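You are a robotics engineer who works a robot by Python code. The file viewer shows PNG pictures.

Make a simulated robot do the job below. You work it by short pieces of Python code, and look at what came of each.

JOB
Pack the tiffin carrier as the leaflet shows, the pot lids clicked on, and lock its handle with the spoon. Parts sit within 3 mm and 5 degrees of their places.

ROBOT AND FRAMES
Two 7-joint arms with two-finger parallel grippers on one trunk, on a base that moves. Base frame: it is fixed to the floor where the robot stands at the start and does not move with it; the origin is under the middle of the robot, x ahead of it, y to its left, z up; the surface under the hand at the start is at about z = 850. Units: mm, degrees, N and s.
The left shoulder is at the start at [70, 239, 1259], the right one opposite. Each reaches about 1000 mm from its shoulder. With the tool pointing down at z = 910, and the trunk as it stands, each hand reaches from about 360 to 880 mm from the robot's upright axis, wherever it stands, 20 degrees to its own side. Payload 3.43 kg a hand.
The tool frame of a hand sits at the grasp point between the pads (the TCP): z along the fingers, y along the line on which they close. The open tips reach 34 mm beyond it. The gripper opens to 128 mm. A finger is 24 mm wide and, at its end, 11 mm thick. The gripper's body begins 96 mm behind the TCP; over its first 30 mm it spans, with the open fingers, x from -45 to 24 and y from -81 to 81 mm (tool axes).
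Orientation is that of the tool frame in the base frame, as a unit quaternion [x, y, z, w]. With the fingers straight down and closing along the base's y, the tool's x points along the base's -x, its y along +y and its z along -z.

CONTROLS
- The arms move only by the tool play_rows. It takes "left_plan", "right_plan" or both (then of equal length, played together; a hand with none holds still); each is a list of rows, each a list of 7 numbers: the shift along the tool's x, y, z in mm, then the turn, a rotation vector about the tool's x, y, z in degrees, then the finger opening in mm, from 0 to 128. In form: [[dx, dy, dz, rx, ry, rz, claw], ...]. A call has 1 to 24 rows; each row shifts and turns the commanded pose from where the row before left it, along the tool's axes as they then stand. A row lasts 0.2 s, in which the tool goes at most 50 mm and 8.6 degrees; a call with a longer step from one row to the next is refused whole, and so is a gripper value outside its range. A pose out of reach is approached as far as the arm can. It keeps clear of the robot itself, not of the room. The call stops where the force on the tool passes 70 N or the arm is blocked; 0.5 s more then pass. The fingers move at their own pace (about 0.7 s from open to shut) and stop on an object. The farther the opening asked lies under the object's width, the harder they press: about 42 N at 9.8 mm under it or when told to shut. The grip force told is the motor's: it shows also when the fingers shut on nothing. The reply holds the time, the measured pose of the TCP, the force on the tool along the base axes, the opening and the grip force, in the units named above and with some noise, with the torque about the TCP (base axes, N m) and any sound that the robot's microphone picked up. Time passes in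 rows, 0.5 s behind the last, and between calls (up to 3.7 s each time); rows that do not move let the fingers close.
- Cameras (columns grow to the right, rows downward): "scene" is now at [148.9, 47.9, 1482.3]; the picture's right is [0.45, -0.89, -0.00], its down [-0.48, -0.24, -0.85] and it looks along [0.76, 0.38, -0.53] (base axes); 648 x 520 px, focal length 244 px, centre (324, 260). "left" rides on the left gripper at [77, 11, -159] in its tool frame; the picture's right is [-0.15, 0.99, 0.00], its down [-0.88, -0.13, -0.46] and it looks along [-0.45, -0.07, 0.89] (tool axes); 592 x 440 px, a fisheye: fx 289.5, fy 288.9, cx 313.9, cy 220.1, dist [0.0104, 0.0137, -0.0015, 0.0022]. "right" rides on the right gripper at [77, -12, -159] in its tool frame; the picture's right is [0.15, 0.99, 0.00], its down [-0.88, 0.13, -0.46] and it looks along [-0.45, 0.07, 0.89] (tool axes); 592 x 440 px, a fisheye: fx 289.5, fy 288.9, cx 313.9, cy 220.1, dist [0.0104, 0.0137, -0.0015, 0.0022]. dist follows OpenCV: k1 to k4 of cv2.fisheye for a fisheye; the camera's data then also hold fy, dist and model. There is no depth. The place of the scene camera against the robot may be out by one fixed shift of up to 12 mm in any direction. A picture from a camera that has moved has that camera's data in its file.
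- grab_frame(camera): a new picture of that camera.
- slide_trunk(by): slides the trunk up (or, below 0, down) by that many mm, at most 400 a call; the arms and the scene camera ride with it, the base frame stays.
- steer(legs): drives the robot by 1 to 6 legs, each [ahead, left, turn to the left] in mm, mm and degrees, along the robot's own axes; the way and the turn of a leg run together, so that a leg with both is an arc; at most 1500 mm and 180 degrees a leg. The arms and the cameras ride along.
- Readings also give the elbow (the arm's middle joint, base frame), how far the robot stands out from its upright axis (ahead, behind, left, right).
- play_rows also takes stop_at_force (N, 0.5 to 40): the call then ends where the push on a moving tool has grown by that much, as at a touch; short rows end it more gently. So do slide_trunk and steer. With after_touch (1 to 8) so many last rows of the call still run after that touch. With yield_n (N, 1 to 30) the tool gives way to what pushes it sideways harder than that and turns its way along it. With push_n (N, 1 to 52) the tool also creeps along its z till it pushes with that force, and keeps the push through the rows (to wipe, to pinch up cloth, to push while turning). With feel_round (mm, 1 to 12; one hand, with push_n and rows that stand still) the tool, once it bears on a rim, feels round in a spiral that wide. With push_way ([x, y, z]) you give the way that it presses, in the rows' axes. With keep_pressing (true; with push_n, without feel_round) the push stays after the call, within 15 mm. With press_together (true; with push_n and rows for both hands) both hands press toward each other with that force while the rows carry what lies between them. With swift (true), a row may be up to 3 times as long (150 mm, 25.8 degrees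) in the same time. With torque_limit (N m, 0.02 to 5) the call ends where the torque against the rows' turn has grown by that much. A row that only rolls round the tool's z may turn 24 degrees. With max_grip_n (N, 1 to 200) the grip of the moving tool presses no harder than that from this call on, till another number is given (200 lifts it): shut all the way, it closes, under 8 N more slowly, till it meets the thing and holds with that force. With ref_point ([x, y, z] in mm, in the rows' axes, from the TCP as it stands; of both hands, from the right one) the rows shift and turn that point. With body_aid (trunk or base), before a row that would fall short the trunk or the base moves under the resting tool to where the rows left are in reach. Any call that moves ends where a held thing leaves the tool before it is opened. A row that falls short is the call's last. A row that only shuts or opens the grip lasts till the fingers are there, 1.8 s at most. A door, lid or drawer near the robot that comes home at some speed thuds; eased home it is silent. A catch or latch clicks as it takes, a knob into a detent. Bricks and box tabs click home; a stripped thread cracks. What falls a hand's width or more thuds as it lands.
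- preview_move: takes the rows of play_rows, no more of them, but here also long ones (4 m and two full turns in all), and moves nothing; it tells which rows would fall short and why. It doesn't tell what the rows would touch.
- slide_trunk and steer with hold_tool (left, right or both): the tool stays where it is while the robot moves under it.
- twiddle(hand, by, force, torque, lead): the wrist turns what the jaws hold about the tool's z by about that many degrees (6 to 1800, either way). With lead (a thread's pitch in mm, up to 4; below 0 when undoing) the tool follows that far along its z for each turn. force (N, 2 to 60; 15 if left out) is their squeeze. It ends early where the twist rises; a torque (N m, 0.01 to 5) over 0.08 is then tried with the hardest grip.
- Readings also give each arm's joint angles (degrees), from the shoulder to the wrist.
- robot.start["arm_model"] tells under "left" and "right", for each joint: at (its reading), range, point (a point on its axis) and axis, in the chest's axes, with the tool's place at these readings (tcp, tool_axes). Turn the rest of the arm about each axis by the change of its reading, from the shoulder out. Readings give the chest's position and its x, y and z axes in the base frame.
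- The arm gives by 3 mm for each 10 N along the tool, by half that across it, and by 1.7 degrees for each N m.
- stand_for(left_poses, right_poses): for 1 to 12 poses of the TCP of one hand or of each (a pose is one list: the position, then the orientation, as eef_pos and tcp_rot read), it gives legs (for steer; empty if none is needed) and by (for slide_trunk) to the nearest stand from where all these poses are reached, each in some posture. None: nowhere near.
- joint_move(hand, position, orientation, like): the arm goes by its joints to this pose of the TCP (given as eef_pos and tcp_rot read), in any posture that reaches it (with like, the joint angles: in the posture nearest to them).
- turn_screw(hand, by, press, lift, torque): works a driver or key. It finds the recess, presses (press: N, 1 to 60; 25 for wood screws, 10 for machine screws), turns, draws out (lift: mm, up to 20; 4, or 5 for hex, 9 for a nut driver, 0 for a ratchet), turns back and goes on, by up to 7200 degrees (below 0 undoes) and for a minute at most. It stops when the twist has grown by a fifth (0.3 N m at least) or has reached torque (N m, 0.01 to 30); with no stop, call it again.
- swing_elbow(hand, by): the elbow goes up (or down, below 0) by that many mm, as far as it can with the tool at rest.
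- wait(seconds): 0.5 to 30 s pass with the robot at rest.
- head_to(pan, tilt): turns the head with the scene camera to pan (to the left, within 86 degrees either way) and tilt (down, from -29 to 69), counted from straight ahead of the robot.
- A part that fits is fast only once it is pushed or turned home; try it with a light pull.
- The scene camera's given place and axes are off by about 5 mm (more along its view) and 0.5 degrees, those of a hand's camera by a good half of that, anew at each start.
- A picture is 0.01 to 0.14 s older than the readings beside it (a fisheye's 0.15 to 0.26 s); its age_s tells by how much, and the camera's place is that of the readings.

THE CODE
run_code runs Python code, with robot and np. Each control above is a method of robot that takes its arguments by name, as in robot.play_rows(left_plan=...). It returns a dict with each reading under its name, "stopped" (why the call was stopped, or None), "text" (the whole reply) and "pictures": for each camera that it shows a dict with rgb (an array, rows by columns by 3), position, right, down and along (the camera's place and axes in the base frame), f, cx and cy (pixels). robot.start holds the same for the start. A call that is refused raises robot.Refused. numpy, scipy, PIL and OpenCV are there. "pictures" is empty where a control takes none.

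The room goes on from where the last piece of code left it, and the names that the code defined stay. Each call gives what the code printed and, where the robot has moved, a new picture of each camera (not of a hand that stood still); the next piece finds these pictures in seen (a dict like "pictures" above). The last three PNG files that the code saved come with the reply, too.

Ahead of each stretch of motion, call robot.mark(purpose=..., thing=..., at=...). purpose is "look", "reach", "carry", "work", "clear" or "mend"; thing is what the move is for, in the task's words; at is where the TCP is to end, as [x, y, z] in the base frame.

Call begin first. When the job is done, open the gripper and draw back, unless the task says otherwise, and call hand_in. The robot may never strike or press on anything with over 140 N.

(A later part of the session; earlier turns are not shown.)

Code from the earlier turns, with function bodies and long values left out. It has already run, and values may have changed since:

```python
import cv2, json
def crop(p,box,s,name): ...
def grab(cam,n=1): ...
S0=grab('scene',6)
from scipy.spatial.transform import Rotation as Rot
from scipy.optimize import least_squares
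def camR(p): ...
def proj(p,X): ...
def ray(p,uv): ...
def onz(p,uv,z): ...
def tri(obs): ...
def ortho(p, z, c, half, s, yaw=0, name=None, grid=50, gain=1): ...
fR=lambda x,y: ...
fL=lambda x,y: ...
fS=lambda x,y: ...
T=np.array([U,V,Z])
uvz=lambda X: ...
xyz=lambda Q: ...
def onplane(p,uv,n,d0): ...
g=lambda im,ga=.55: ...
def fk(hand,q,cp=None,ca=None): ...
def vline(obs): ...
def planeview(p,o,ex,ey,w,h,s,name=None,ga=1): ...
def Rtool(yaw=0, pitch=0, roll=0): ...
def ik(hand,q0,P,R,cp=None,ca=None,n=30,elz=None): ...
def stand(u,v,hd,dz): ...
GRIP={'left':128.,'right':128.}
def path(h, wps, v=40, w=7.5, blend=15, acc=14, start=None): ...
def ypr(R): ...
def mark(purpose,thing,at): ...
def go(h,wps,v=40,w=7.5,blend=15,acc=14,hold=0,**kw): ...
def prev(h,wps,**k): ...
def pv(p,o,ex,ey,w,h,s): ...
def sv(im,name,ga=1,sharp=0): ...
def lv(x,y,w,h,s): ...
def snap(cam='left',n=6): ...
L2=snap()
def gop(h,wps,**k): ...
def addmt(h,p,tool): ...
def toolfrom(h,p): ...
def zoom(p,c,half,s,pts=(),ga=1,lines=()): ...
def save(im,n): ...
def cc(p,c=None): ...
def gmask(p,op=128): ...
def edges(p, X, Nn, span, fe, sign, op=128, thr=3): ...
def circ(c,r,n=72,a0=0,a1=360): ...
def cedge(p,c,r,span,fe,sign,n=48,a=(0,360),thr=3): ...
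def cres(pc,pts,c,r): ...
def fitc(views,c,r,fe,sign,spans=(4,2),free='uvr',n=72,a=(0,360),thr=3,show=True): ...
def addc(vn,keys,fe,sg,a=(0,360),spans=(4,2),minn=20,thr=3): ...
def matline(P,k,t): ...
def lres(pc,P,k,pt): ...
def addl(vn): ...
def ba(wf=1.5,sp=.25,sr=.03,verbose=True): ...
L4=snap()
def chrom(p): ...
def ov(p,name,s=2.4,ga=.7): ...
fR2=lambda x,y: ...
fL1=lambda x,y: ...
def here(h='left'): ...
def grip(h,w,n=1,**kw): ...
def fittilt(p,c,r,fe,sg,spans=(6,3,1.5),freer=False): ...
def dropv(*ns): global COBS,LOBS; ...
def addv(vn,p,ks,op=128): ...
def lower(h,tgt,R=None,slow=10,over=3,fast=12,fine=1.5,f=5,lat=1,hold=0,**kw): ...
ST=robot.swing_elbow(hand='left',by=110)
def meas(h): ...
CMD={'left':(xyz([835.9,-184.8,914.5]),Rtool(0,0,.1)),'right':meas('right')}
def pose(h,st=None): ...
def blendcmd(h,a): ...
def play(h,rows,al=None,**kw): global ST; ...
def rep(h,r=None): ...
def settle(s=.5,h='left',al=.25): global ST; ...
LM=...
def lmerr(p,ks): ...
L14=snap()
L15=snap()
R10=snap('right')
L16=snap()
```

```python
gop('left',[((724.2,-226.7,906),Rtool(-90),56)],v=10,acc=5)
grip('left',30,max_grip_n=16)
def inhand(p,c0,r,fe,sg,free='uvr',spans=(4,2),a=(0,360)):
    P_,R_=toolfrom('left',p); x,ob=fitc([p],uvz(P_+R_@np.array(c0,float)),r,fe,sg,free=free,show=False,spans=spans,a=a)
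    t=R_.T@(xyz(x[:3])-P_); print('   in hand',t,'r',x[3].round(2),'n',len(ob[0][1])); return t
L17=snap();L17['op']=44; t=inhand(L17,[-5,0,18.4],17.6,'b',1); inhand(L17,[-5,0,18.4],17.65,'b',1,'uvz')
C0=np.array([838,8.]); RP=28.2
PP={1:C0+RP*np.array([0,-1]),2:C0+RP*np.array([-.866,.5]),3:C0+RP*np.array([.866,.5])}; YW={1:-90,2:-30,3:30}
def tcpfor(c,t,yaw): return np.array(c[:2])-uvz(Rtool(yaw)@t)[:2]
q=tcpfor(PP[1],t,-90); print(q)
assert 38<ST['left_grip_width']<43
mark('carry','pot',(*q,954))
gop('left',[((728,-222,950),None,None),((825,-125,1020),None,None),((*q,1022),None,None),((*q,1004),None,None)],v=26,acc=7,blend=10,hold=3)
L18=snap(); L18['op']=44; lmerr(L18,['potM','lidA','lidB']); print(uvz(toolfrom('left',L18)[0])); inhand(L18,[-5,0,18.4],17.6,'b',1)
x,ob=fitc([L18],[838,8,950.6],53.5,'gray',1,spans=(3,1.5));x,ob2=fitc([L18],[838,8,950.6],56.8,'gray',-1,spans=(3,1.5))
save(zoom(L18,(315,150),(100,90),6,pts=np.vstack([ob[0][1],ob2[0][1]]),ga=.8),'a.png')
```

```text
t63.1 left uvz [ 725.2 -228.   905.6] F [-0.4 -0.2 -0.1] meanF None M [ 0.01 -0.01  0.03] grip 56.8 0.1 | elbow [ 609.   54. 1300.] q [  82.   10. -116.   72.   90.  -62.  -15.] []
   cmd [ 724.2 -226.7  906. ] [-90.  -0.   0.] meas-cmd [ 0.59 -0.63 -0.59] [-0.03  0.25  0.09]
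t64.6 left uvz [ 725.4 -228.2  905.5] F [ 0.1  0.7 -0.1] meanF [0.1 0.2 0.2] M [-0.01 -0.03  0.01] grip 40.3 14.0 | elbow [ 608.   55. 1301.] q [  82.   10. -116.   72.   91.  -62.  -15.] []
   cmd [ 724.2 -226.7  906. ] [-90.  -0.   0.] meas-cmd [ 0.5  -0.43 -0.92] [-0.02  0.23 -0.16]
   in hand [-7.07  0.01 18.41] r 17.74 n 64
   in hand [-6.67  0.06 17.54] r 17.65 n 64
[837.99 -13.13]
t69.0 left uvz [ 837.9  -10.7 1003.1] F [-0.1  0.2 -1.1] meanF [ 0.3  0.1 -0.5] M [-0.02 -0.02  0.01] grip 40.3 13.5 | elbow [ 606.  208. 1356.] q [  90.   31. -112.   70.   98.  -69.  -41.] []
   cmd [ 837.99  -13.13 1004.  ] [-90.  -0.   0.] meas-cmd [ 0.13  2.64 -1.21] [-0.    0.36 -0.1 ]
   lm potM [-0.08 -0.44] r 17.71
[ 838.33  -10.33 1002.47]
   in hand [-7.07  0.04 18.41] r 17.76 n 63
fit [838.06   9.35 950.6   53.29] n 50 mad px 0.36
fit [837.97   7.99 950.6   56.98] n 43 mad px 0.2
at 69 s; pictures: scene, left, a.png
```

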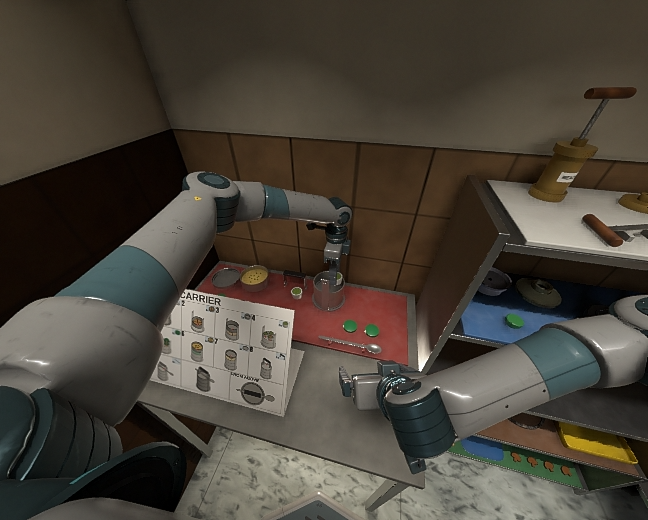

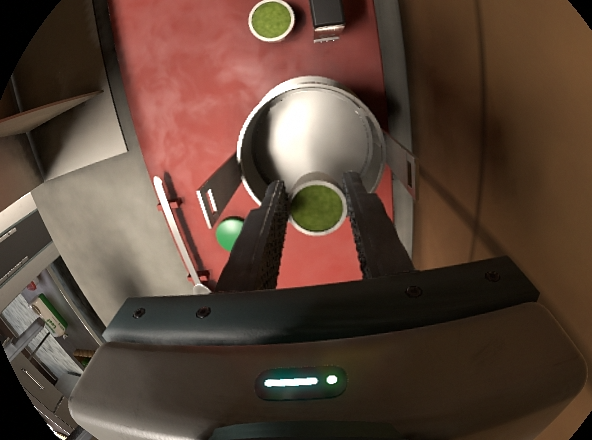

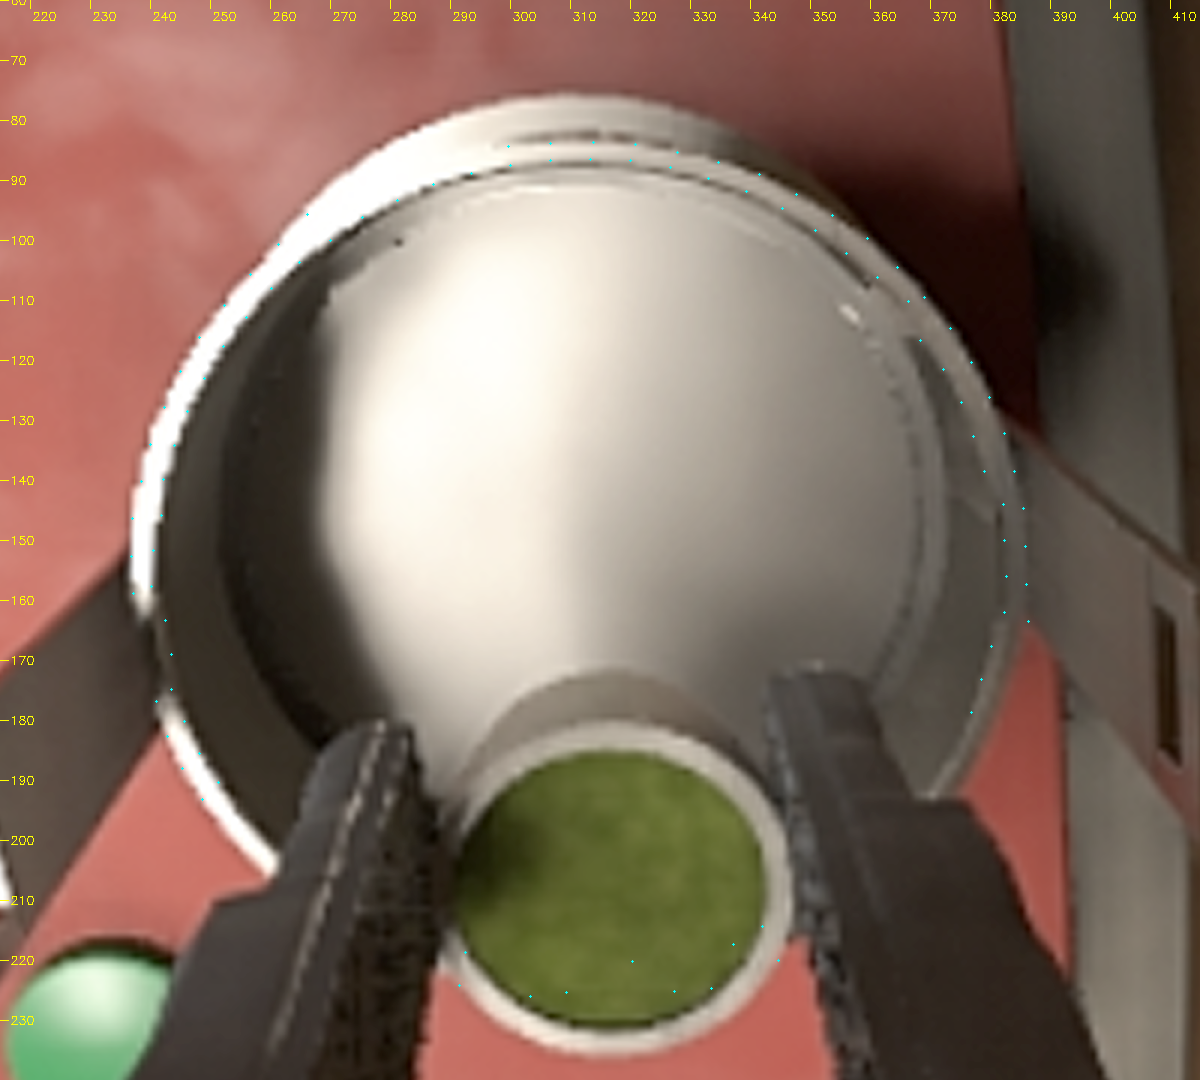

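```python
print(CMD['left'][0]@T.T)
for i in range(2):
    settle(.5,al=0); p=snap(n=3); p['op']=44; lmerr(p,['potM']); print('   cam',uvz(toolfrom('left',p)[0]),ST['robot x, y, heading'],ST['chest position'])
L19=p
inhand(L19,[-6,0,18.4],20.6,'b',-1,spans=(2,1.5)); inhand(L19,[-6,0,18.4],20.5,'b',-1,'uvz',spans=(2,1.5))
fitc([L16],[725,-231,887.6],20.6,'b',-1,spans=(2,1.5));fitc([L17],[725,-233,887.6],20.6,'b',-1,spans=(2,1.5)); lmerr(L17,['lidA'])
save(np.hstack([zoom(p,(315,195),(55,55),7,ga=.8) for p in (L16,L17)]),'a.png')
```

```text
[ 838.02  -12.47 1003.7 ]
t69.5 left uvz [ 838.7  -13.1 1003.4] F [-0.6  0.1 -0.1] meanF [ 0.2  0.2 -0.6] M [0.02 0.03 0.05] grip 40.3 13.2 | elbow [ 601.  206. 1362.] q [  90.   31. -112.   70.   98.  -69.  -41.] []
   cmd [ 838.02  -12.47 1003.7 ] [-90.     0.09  -0.03] meas-cmd [ 1.01 -0.27 -0.95] [-0.04  0.28 -0.08]
   lm potM [ 1.33 -1.97] r 17.64
   cam [ 839.33  -12.41 1002.09] [94.7, -109.5, 0.1] [102.0, -108.9, 1372.3]
t70.0 left uvz [ 838.7  -13.1 1003.3] F [-0.5 -0.2 -0.3] meanF [ 0.1  0.1 -0.4] M [ 0.01  0.01 -0.01] grip 40.3 13.4 | elbow [ 601.  206. 1362.] q [  90.   31. -112.   70.   98.  -69.  -41.] []
   cmd [ 838.02  -12.47 1003.7 ] [-90.     0.09  -0.03] meas-cmd [ 1.01 -0.27 -1.  ] [-0.04  0.28 -0.08]
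   lm potM [ 1.34 -1.83] r 17.64
   cam [ 839.32  -12.41 1002.09] [94.7, -109.5, 0.1] [102.0, -108.9, 1372.3]
   in hand [-7.09  0.16 18.41] r 20.7 n 49
   in hand [-6.3   0.26 16.7 ] r 20.5 n 49
fit [ 725.16 -231.21  887.6    20.74] n 72 mad px 0.12
fit [ 724.16 -232.57  887.6    20.59] n 49 mad px 0.12
   lm lidA [-1.49 -1.41] r 23.58
at 70 s; pictures: scene, a.png
```

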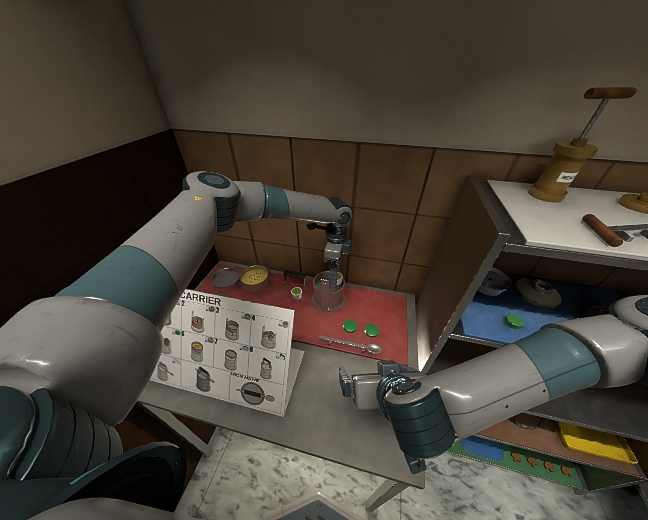

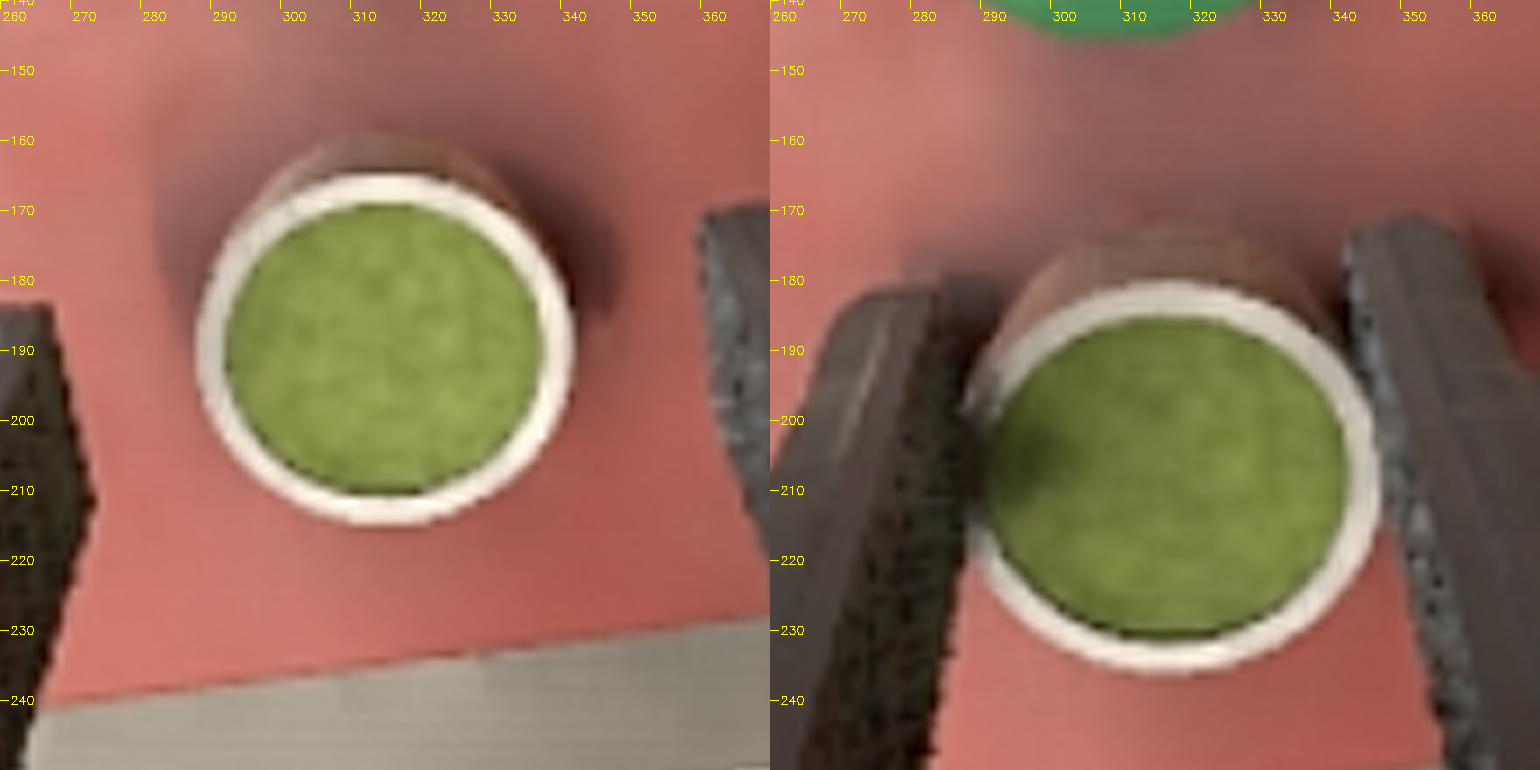

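```python
def occl(p,held=None):
    pc=cc(p); m=np.zeros((440,592),np.uint8)
    if held is not None:
        t,r,hgt=held; P_,R_=toolfrom('left',p); c=uvz(P_+R_@t)
        cv2.fillConvexPoly(m,cv2.convexHull(proj(pc,np.vstack([circ(c,r)[0],circ(c-[0,0,hgt],r)[0]])).astype(np.int32)),1)
    return cv2.dilate(m,np.ones((7,7)))
def strapmask(p,z):
    pc=cc(p); m=np.zeros((440,592),np.uint8)
    for s in(-1,1):
        cs=np.array([[C0[0]+s*a,C0[1]+b,zz] for a in(60,63) for b in(-12.5,12.5) for zz in(z+3,1022)])
        cv2.fillConvexPoly(m,cv2.convexHull(proj(pc,xyz(cs)).round().astype(np.int32)),1)
    return cv2.dilate(m,np.ones((3,3)))
def tinfit(p,z=950.6,held=None,name=None,c=None,rs=(53.55,56.8)):
    pc=cc(p); m=occl(p,held)|strapmask(p,z); x=np.array([*(C0 if c is None else c),z],float)
    for sp in(2.6,1.5,1.0):
        ob=[]
        for r,sg,fe in((rs[0],1,'gray'),(rs[1],-1,'gb')):
            pt=cedge(p,x,r,sp,fe,sg,n=120,thr=5); pt=pt[m[pt[:,1].astype(int),pt[:,0].astype(int)]==0]; ob.append((r,pt))
        s=least_squares(lambda y:np.concatenate([cres(pc,pt,y,r) for r,pt in ob]+[[(y[2]-z)*.5]]),x,loss='cauchy',f_scale=.4); x=s.x
    print('   tin',x,'n',[len(o[1]) for o in ob],'mad',np.median(abs(s.fun)).round(2))
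    if name: save(zoom(p,proj(pc,xyz(x)),(105,95),6,pts=np.vstack([o[1] for o in ob]),ga=.7),name)
    return x
def sync(p,err,h='left'):
    c=uvz(toolfrom(h,p)[0]); old=here(h); new=old.copy(); new[:len(err)]=c[:len(err)]-err; CMD[h]=(xyz(new),CMD[h][1]); print('   sync',new,'shift',new-old)
t=np.array([-6.6,.1,17.4])
for p in(L18,L19): x=tinfit(p,held=(t,20.6,27)); print(uvz(toolfrom('left',p)[0])-x)
sync(L19,x[:2]-C0)
q=tcpfor(PP[1],t,-90)
lower('left',(*q,953),Rtool(-90),fast=6,slow=7,over=4,lat=2,f=4)
L20=snap();L20['op']=44; x=tinfit(L20,held=(t,20.6,27),name='a.png'); t2=inhand(L20,t,17.6,'b',1); P_,R_=toolfrom('left',L20); print(uvz(P_+R_@t2)-x)
```

```text
tin [837.8    8.67 950.57] n [72, 62] mad 0.27
[  0.53 -19.    51.91]
   tin [839.02   7.45 949.92] n [71, 64] mad 0.27
[  0.3  -19.86  52.17]
   sync [ 838.3   -11.86 1003.7 ] shift [0.28 0.62 0.  ]
t73.9 left uvz [838.3 -14.6 953.7] F [-0.1  0.1  1. ] meanF None M [-0.02  0.01  0.03] grip 40.3 13.5 | elbow [ 602.  193. 1331.] q [  86.   29. -113.   66.   97.  -65.  -42.] ["stopped in row 16 (left hand): the force on the tool changed by as much as was asked; the commanded pose now lies on the row's line, as far along as the tool got"]
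   cmd [837.9  -13.6  952.85] [-90.  -0.   0.] meas-cmd [ 0.52 -1.07  0.02] [-0.06  0.35 -0.12]
   tin [838.88   7.35 949.61] n [81, 56] mad 0.31
   in hand [-6.64  0.1  17.4 ] r 17.67 n 63
[ -0.3  -28.8  -14.93]
at 74 s; pictures: scene, left, a.png
```

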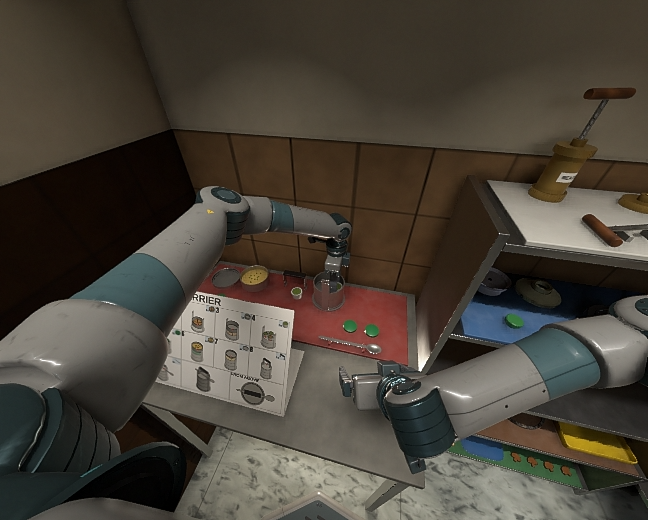

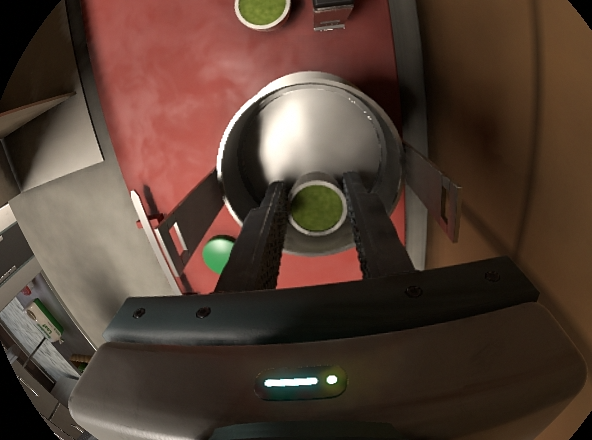

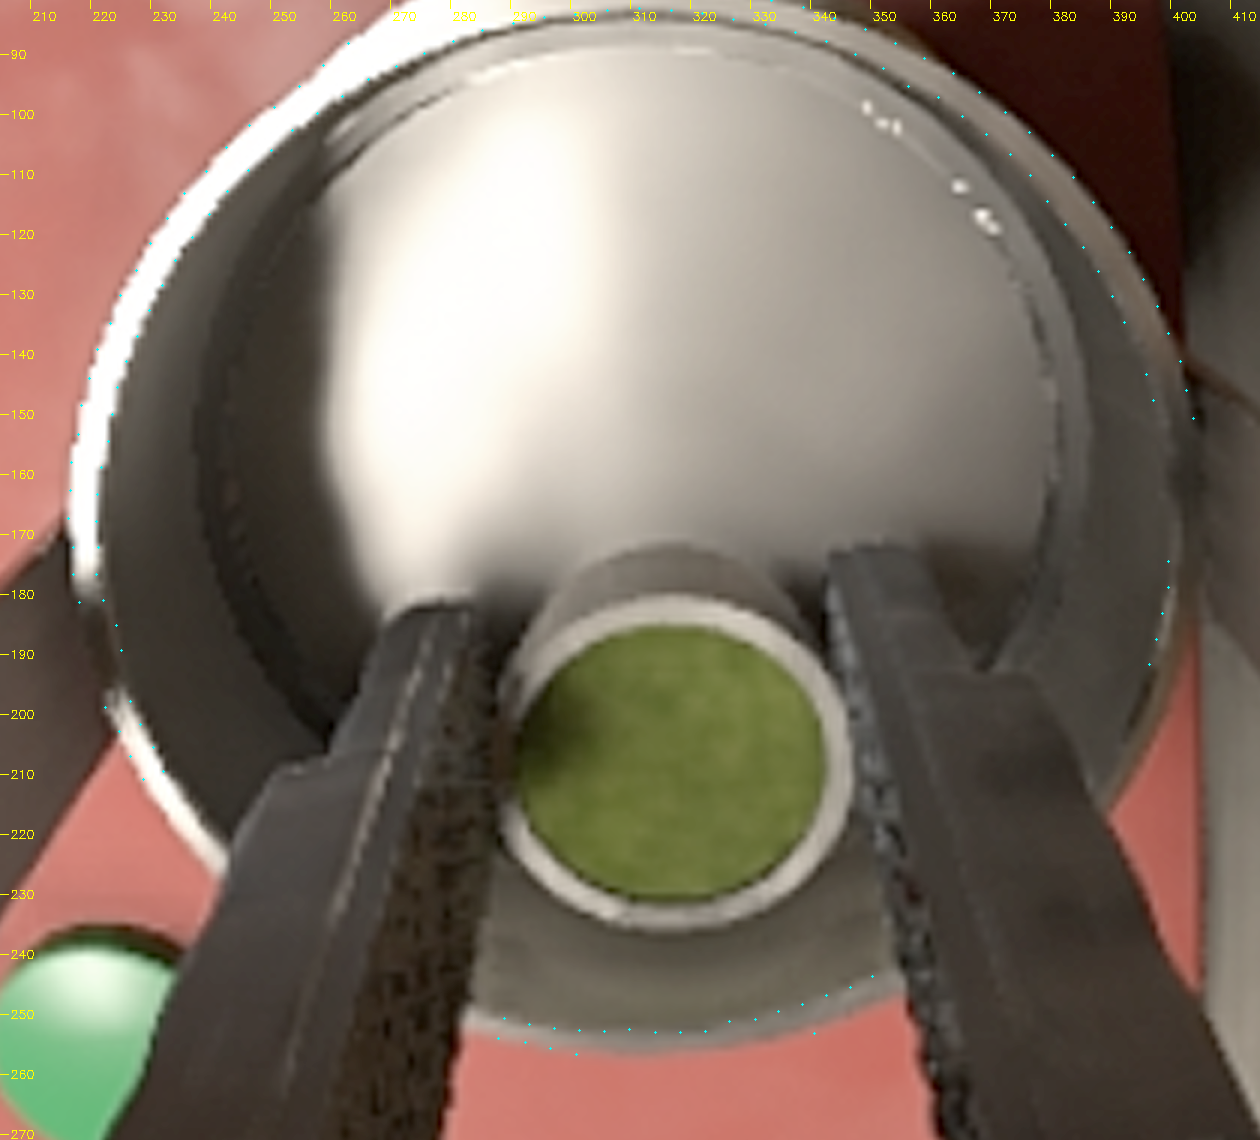

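```python
c=here(); mark('clear','pot',(c[0],c[1],1005))
grip('left',49)
q=tcpfor(LM['potM'][0],np.array([5,0,0]),-18)
mark('reach','pot',(*q,906))
gop('left',[((c[0],c[1],1012),None,49),((832,85,1012),Rtool(-60),54),((*q,975),Rtool(-18),60),((*q,938),None,60)],v=26,w=8,acc=4,blend=7,hold=2)
L21=snap(); L21['op']=60; e=lmerr(L21,['potM']); x=tinfit(L21); sync(L21,e); fitc([L21],[838,-20.8,935.5],17.6,'b',1);
```

```text
t74.6 left uvz [837.8 -14.1 952.2] F [-0.4 -0.3 -0.8] meanF [0.5 0.  0.6] M [ 0.02 -0.01 -0.01] grip 49.2 0.0 | elbow [ 604.  197. 1334.] q [  86.   29. -113.   67.   96.  -64.  -41.] []
   cmd [837.9  -13.6  952.85] [-90.  -0.   0.] meas-cmd [-0.87 -0.61 -1.12] [-0.04  0.25  0.28]
t79.0 left uvz [822.2 127.5 936.3] F [-0.3  0.6 -0.1] meanF [-0.  -0.6 -0.2] M [-0.01  0.   -0.01] grip 59.5 0.1 | elbow [ 571.  289. 1336.] q [  86.   43. -117.   72.   97.  -61.   21.] []
   cmd [823.36 128.45 938.  ] [-18.  -0.   0.] meas-cmd [-0.18 -0.45 -1.42] [-0.32  0.04 -0.26]
   lm potM [0.96 1.25] r 17.53
   tin [839.28  11.07 951.11] n [38, 31] mad 0.3
   sync [823.15 127.21 937.64] shift [-0.16 -1.13  0.  ]
fit [838.27 -17.7  935.5   17.74] n 26 mad px 0.12
at 79 s; pictures: scene, left
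```

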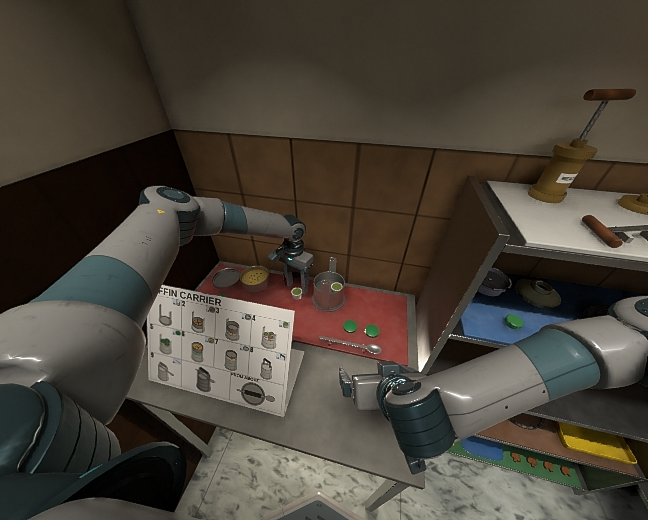

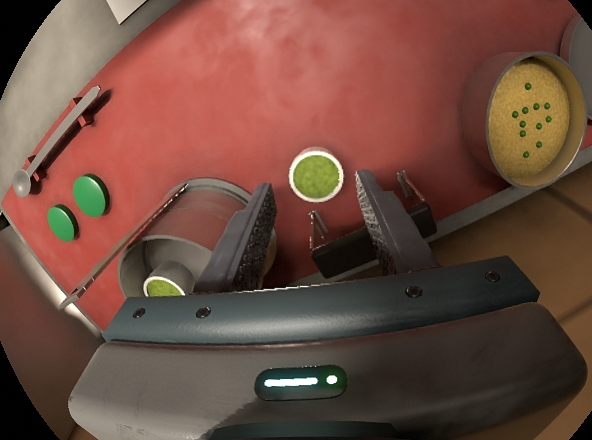

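```python
gop('left',[((*q,905.5),Rtool(-18),55)],v=10,acc=5)
grip('left',30,max_grip_n=16)
L22=snap();L22['op']=44; t=inhand(L22,[5,0,17.6],17.65,'b',1,'uvz'); inhand(L22,t,20.6,'b',-1,'uvz',spans=(2,1.5))
assert 38<ST['left_grip_width']<43 and 2<t[0]<8
q=tcpfor(PP[2],t,-30); print(q)
mark('carry','pot',(*q,953))
gop('left',[((822,126,1012),Rtool(-24),None),((828,70,1020),Rtool(-30),None),((*q,1018),None,None),((*q,1002),None,None)],v=24,acc=6,blend=10,hold=2)
L23=snap(); L23['op']=44; x=tinfit(L23,held=(t,20.6,27),name='a.png'); lmerr(L23,['lidA','lidB']); sync(L23,x[:2]-C0); y,_=fitc([L23],[838,-20.8,x[2]-15],17.6,'b',1); print(y[:3]-x)
```

```text
t80.3 left uvz [822.4 128.  905.3] F [ 0.3 -1.2 -0.4] meanF None M [-0.01  0.01  0.01] grip 56.8 0.1 | elbow [ 571.  285. 1316.] q [  82.   41. -116.   69.   96.  -59.   21.] []
   cmd [823.36 128.45 905.5 ] [-18.  -0.   0.] meas-cmd [-0.56 -0.5  -0.4 ] [0.13 0.13 0.13]
t81.5 left uvz [822.9 128.2 905.5] F [-0.1 -0.2 -0.8] meanF [-0.1  0.2  0.2] M [-0.01 -0.02 -0.02] grip 40.5 15.3 | elbow [ 574.  283. 1314.] q [  82.   41. -116.   68.   96.  -59.   20.] []
   cmd [823.36 128.45 905.5 ] [-18.  -0.   0.] meas-cmd [ 0.35  0.15 -0.77] [ 0.2  -0.03 -0.13]
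   in hand [ 4.76 -0.01 18.03] r 17.65 n 62
   in hand [ 5.01  0.08 17.1 ] r 20.6 n 45
[817.71  19.73]
t85.0 left uvz [ 817.3   19.7 1000.8] F [ 0.6  0.8 -0.7] meanF [-0.2 -0.1 -0.3] M [-0.02 -0.04 -0.01] grip 40.5 14.9 | elbow [ 592.  241. 1373.] q [  92.   36. -116.   77.   97.  -66.   21.] []
   cmd [ 817.71   19.73 1002.  ] [-30.  -0.   0.] meas-cmd [-0.49  0.36 -0.8 ] [ 0.16  0.06 -0.05]
   tin [837.25   8.97 949.71] n [54, 42] mad 0.36
   lm lidA [-1.31  1.35] r 23.78
   lm lidB [-1.3   1.39] r 23.86
   sync [ 817.84   19.47 1001.8 ] shift [ 0.25 -0.35  0.  ]
fit [836.61 -20.41 934.71  17.51] n 29 mad px 0.23
[ -0.64 -29.38 -15.  ]
at 85 s; pictures: scene, left, a.png
```

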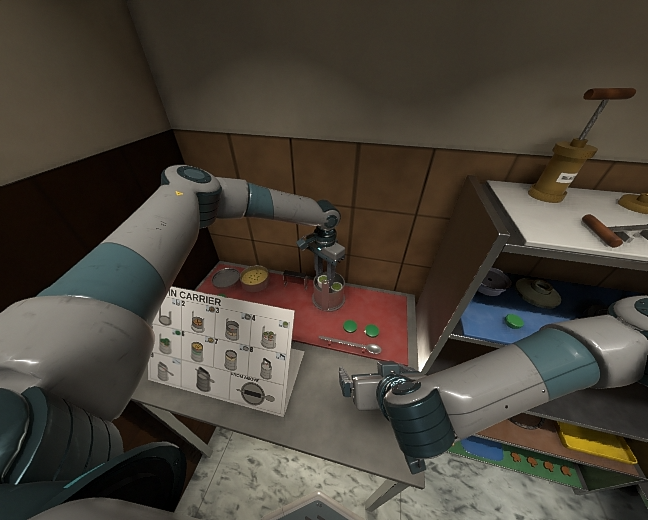

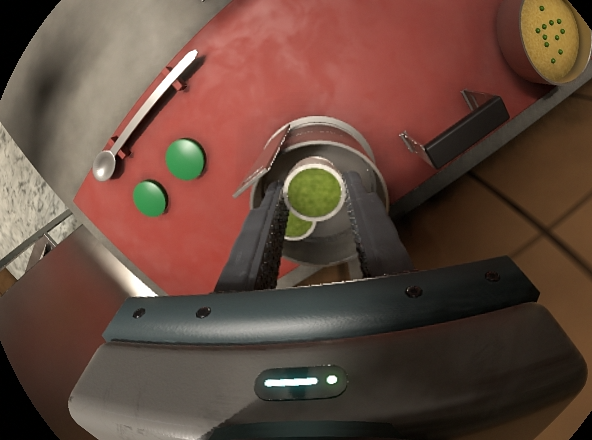

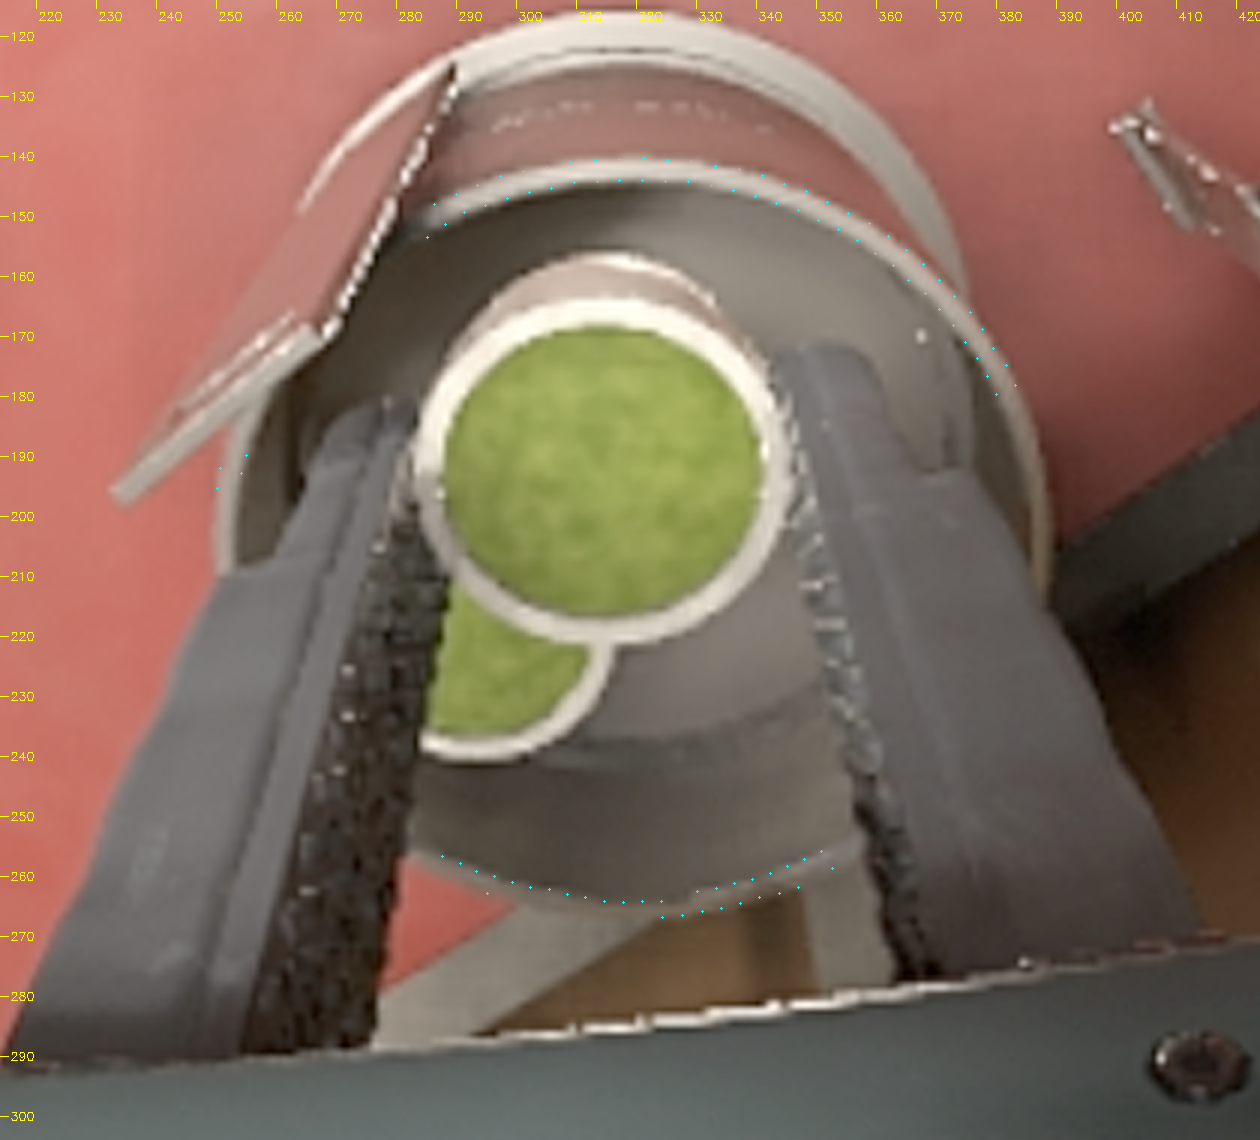

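```python
t=np.array([4.9,0,17.6]); q=tcpfor(PP[2],t,-30)
lower('left',(*q,953),Rtool(-30),fast=6,slow=6,over=4,lat=2,f=4)
L24=snap();L24['op']=44; x=tinfit(L24,held=(t,20.6,27),name='a.png'); t2=inhand(L24,t,17.6,'b',1); P_,R_=toolfrom('left',L24); print(uvz(P_+R_@t2)-x,PP[2]-C0)
```

```text
t88.8 left uvz [817.7  20.1 953.2] F [-0.3 -0.8  1.3] meanF None M [0.01 0.01 0.  ] grip 40.5 14.9 | elbow [ 594.  232. 1340.] q [  87.   34. -115.   74.   96.  -63.   20.] ["stopped in row 15 (left hand): the force on the tool changed by as much as was asked; the commanded pose now lies on the row's line, as far along as the tool got"]
   cmd [817.82  19.65 952.57] [-30.  -0.   0.] meas-cmd [-0.25  0.02 -0.02] [ 0.18 -0.01 -0.13]
   tin [837.68   7.35 950.45] n [3, 11] mad 0.15
   in hand [ 4.89  0.04 17.6 ] r 17.65 n 61
[-24.51  14.35 -16.15] [-24.42  14.1 ]
at 89 s; pictures: scene, left, a.png
```

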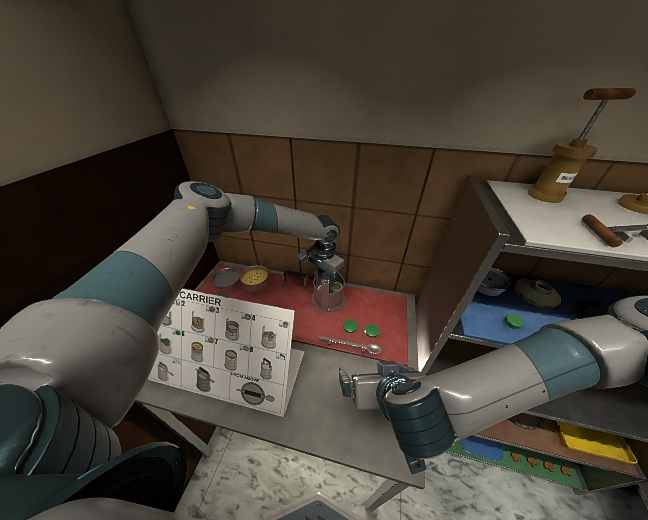

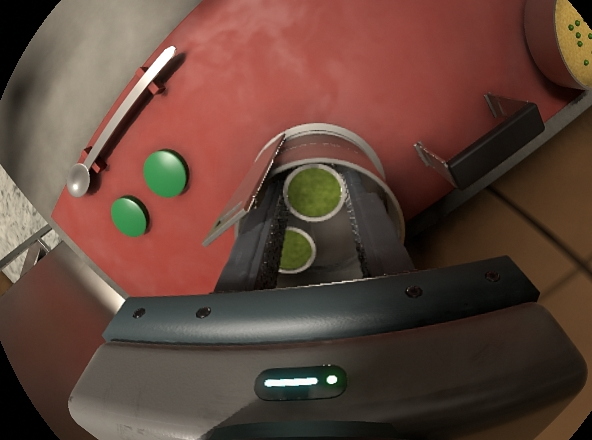

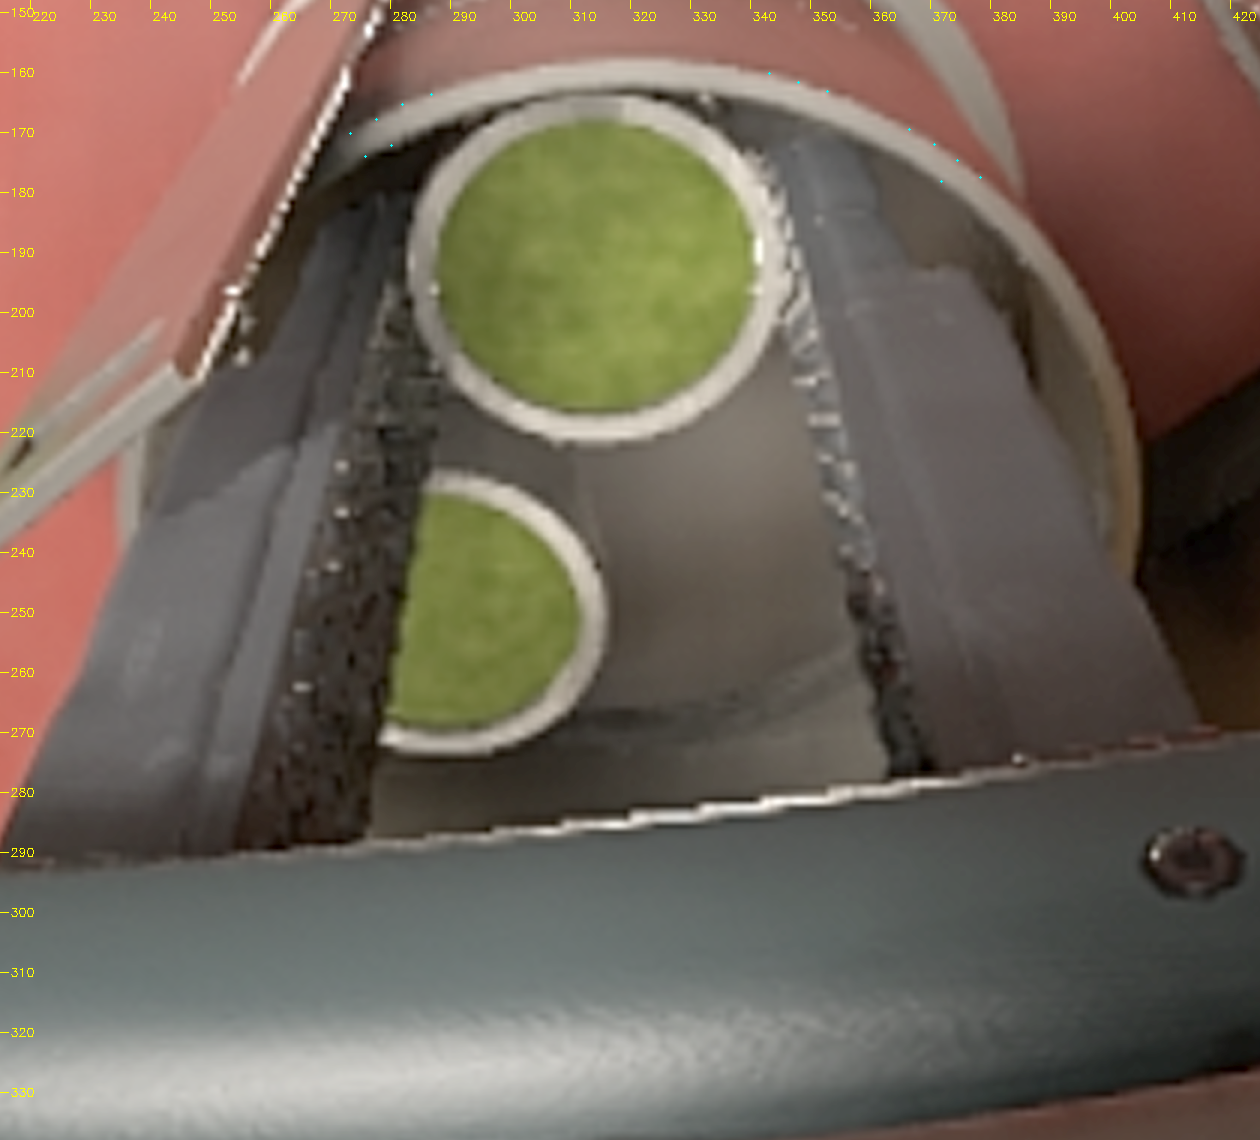

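```python
c=here(); q=tcpfor(LM['potL'][0],np.array([-5,0,0]),70); print(q)
wp=[((c[0],c[1],1012),None,49),((826,95,1010),Rtool(-18),54),((775,385,965),Rtool(55),60),((*q,950),Rtool(70),60),((*q,936),None,60)]
prev('left',wp,v=36,w=8,acc=5,blend=8)
for zz in(936,905):
    qq,e=ik('left',ST['left_joint angles'],xyz([*q,zz]),Rtool(70)); print(uvz(fk('left',qq)[0][3:6]),qq)
print('table left edge',uvz(onz(cc(L4),[(514,60),(512,150),(504,230)],852)))
print('wall',uvz(onz(cc(L2),[(532,150),(520,70)],852)))
```

```text
[701.49 463.8 ]
23 rows: every row is in reach
 model q [  87.   73. -121.   70.  102.  -57.   75.] err 0.0 elbow end [ 413.  457. 1349.] min [ 411.  226. 1337.] max [ 595.  459. 1372.]
[[ 412.87  457.58 1348.19]
 [ 509.62  480.97 1295.67]
 [ 701.53  463.74 1172.01]] [  86.3    73.41 -121.06   70.26  102.    -57.29   75.11]
[[ 424.11  449.08 1333.96]
 [ 517.39  475.05 1276.61]
 [ 701.52  463.74 1141.01]] [  81.54   71.2  -120.6    67.15  104.29  -53.66   73.5 ]
table left edge [[622.99 543.35 852.  ]
 [729.14 543.26 852.  ]
 [840.22 547.72 852.  ]]
wall [[917.2  550.02 852.  ]
 [747.24 542.1  852.  ]]
at 89 s; pictures: scene
```

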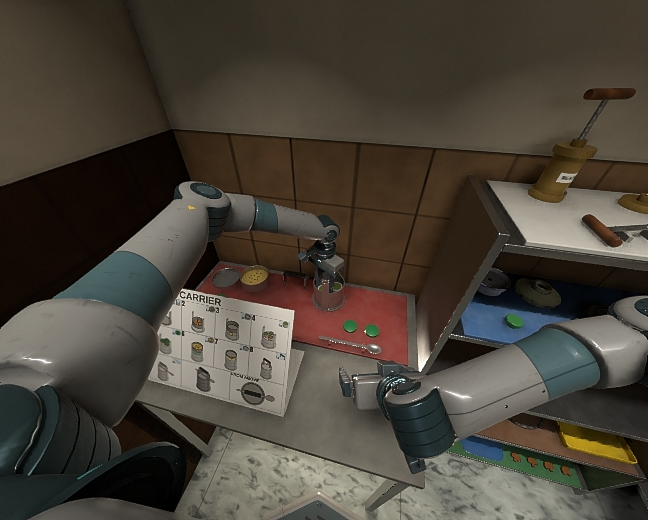

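```python
for dz in(0,80):
  for j3 in(-121,-140):
    cp=np.array(ST['chest position'])+[0,0,dz]
    qq=np.array([86,73,j3,70,102,-57,75.])
    for i in range(12):
        qq[2]=j3; qq,e=ik('left',qq,xyz([*q,936]),Rtool(70),cp=cp)
    print(dz,j3,qq.round(),uvz(fk('left',qq,cp=cp)[0][3:5]).round().tolist())
S3=snap('scene',2)
# wall from the wainscot's top edge seen from two stands
for p,pts in((S0,[(0,178),(228,137)]),(S3,[(0,183),(171,129)])):
    d=ray(p,np.array(pts,float)); n=np.cross(d[0],d[1]); n/=np.linalg.norm(n); print(uvz(n),n@p['position'],uvz(p['position']),uvz(onz(p,np.array(pts,float),1400)))
```

```text
0 -121 [  86.   73. -121.   70.  102.  -57.   75.] [[413.0, 458.0, 1348.0], [510.0, 481.0, 1296.0]]
0 -140 [  98.   70. -140.   70.  110.  -52.   73.] [[429.0, 448.0, 1372.0], [522.0, 474.0, 1314.0]]
80 -121 [  75.   67. -121.   61.  110.  -48.   70.] [[443.0, 432.0, 1388.0], [531.0, 463.0, 1324.0]]
80 -140 [  84.   64. -140.   61.  122.  -42.   66.] [[464.0, 418.0, 1409.0], [547.0, 452.0, 1341.0]]
[-0.   -0.16 -0.99] -1466.339598345956 [ 155.46   17.25 1482.3 ] [[ 367.2   528.08 1400.  ]
 [ 892.83  525.82 1400.  ]]
[-0.01 -0.25 -0.97] -1503.768259999595 [ 222.11 -115.09 1583.5 ] [[ 506.33  571.35 1400.  ]
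 [ 941.39  556.38 1400.  ]]
at 89 s; pictures: none, as the robot has not moved
```

```python
mark('clear','pot',(c[0],c[1],1018))
grip('left',49)
z0=ST['chest position'][2]
ST=robot.slide_trunk(by=65); rep('left'); print(z0,ST['chest position'])
for h in CMD: CMD[h]=(CMD[h][0]+[0,0,65],CMD[h][1]); blendcmd(h,.4)
mark('reach','pot',(*q,905.5))
wp=[((826,95,1012),Rtool(-18),54),((775,385,965),Rtool(55),60),((*q,950),Rtool(70),60),((*q,936),None,60)]
gop('left',wp,v=36,w=8,acc=7,blend=10,hold=2); print(ST['stands out'])
L25=snap(); L25['op']=60; e=lmerr(L25,['potL']); sync(L25,e); y,_=fitc([L25],[728,409,870],23.7,'gr',-1); print(y[:2]-e)
```

```text
t89.8 left uvz [817.4  20.1 952.9] F [-0.2  1.   0.3] meanF [-0.1  0.   0.2] M [0.   0.05 0.01] grip 50.6 0.0 | elbow [ 595.  229. 1342.] q [  87.   34. -115.   74.   96.  -63.   20.] []
   cmd [817.82  19.65 952.57] [-30.  -0.   0.] meas-cmd [-0.26  0.67  0.35] [ 0.19 -0.03 -0.21]
t91.3 left uvz [ 818.6   19.7 1016.7] F [-0.3 -0.5 -0.5] meanF None M [-0.   -0.01  0.01] grip 50.6 0.0 | elbow [ 592.  232. 1405.] q [  87.   34. -116.   73.   96.  -63.   20.] []
1373.9 [103.1, -108.7, 1439.1]
   cmd [ 817.82   19.65 1017.57] [-30.  -0.   0.] meas-cmd [ 0.77  0.8  -0.72] [ 0.19 -0.09 -0.2 ]
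   cmd [ 496.7  -173.88 1107.48] [17.23 36.92 -0.05] meas-cmd [ 0.05  0.21 -1.23] [-0.03 -0.08 -0.05]
t95.8 left uvz [703.  465.2 937.9] F [-0.8  0.5 -0.3] meanF [ 0.4 -0.4 -0.3] M [ 0.02 -0.    0.01] grip 59.4 0.0 | elbow [ 429.  446. 1380.] q [  76.   70. -117.   65.  104.  -51.   73.] []
   cmd [701.49 463.8  936.  ] [70. -0.  0.] meas-cmd [1.43 0.83 1.71] [-0.38  0.15 -0.18]
[578.0, 299.0, 753.0, 380.0]
   lm potL [0.17 1.06] r 17.56
   sync [702.71 463.02 936.43] shift [ 0.87 -0.99  0.  ]
fit [725.46 409.61 870.    23.57] n 72 mad px 0.15
[725.28 408.55]
at 96 s; pictures: scene, right, left
```

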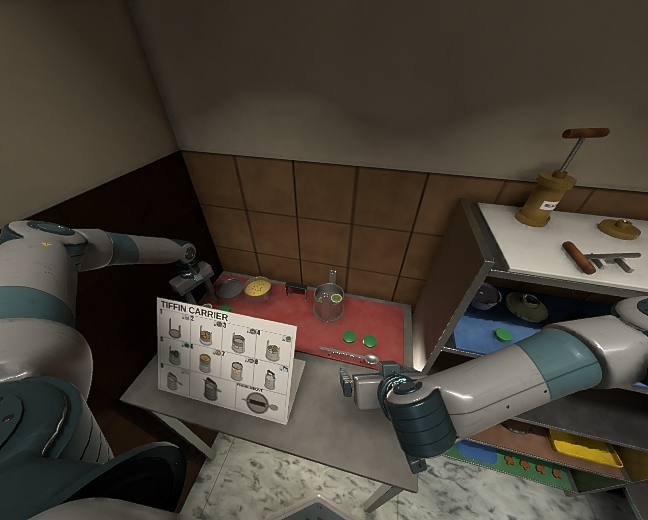

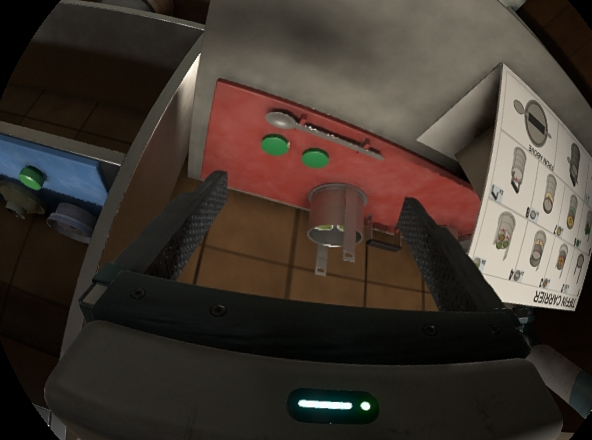

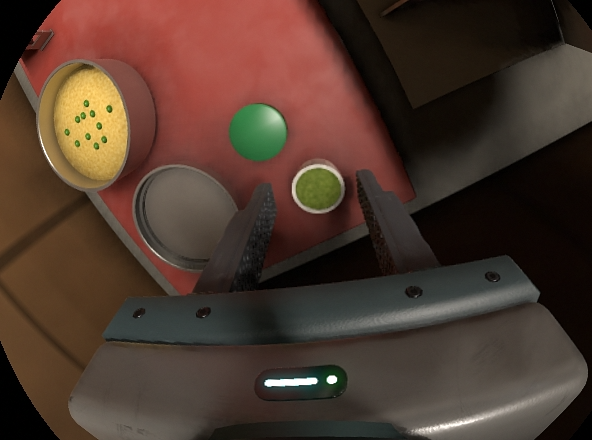

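```python
LM['lidC']=([725.3,408.6,870],23.7,'gr',-1)
gop('left',[((*q,905.5),Rtool(70),55)],v=10,acc=5)
grip('left',30,max_grip_n=16)
L26=snap();L26['op']=44; t=inhand(L26,[-5,0,17.6],17.65,'b',1,'uvz'); inhand(L26,t,20.6,'b',-1,'uvz',spans=(2,1.5))
assert 38<ST['left_grip_width']<43 and -8<t[0]<-2
q=tcpfor(PP[3],t,30); print(q)
mark('carry','pot',(*q,953))
gop('left',[((704,460,940),None,None),((765,330,992),Rtool(58),None),((842,95,1020),Rtool(30),None),((*q,1018),None,None),((*q,1002),None,None)],v=34,acc=6,blend=10,hold=2)
L27=snap(); L27['op']=44; x=tinfit(L27,held=(t,20.6,27),name='a.png'); lmerr(L27,['lidA','lidB']); sync(L27,x[:2]-C0)
for k in(1,2): y,_=fitc([L27],[*(x[:2]+PP[k]-C0),x[2]-15],17.6,'b',1,free='uv'); print(y[:3]-x)
```

```text
t97.2 left uvz [700.9 465.6 906.9] F [ 0.3 -0.1  0.1] meanF None M [-0.02  0.01  0.01] grip 56.6 0.0 | elbow [ 442.  435. 1363.] q [  72.   67. -118.   61.  108.  -47.   70.] []
   cmd [701.49 463.8  905.5 ] [70. -0.  0.] meas-cmd [-1.18  0.98  0.34] [ 0.15 -0.1  -0.12]
t98.6 left uvz [701.1 465.7 906.9] F [-0.7 -0.7  0.6] meanF [ 0.2 -0.2  0.2] M [-0.03 -0.01 -0.02] grip 40.9 16.0 | elbow [ 442.  432. 1366.] q [  72.   67. -118.   61.  108.  -48.   70.] []
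   cmd [701.49 463.8  905.5 ] [70. -0.  0.] meas-cmd [-0.97  1.02  0.34] [ 0.14 -0.02  0.01]
   in hand [-6.29  0.04 18.78] r 17.65 n 64
   in hand [-5.91  0.13 17.82] r 20.6 n 47
[856.99  18.93]
t103.3 left uvz [ 855.1   20.2 1000.9] F [ 0.1 -0.1  0.2] meanF [ 0.3  0.3 -0.5] M [0.01 0.01 0.02] grip 40.9 14.8 | elbow [ 603.  200. 1390.] q [  84.   30. -115.   61.   99.  -63.   73.] []
   cmd [ 856.99   18.93 1002.  ] [30. -0.  0.] meas-cmd [-2.1   1.07 -0.61] [0.21 0.32 0.09]
   tin [837.97   8.1  950.  ] n [77, 59] mad 0.16
   sync [ 854.71   19.65 1001.85] shift [-1.75  0.46  0.  ]
fit [837.53 -20.81 935.    17.6 ] n 72 mad px 0.12
[ -0.44 -28.91 -15.  ]
fit [813.83  22.34 935.    17.6 ] n 72 mad px 0.14
[-24.14  14.24 -15.  ]
at 103 s; pictures: scene, left, a.png
```

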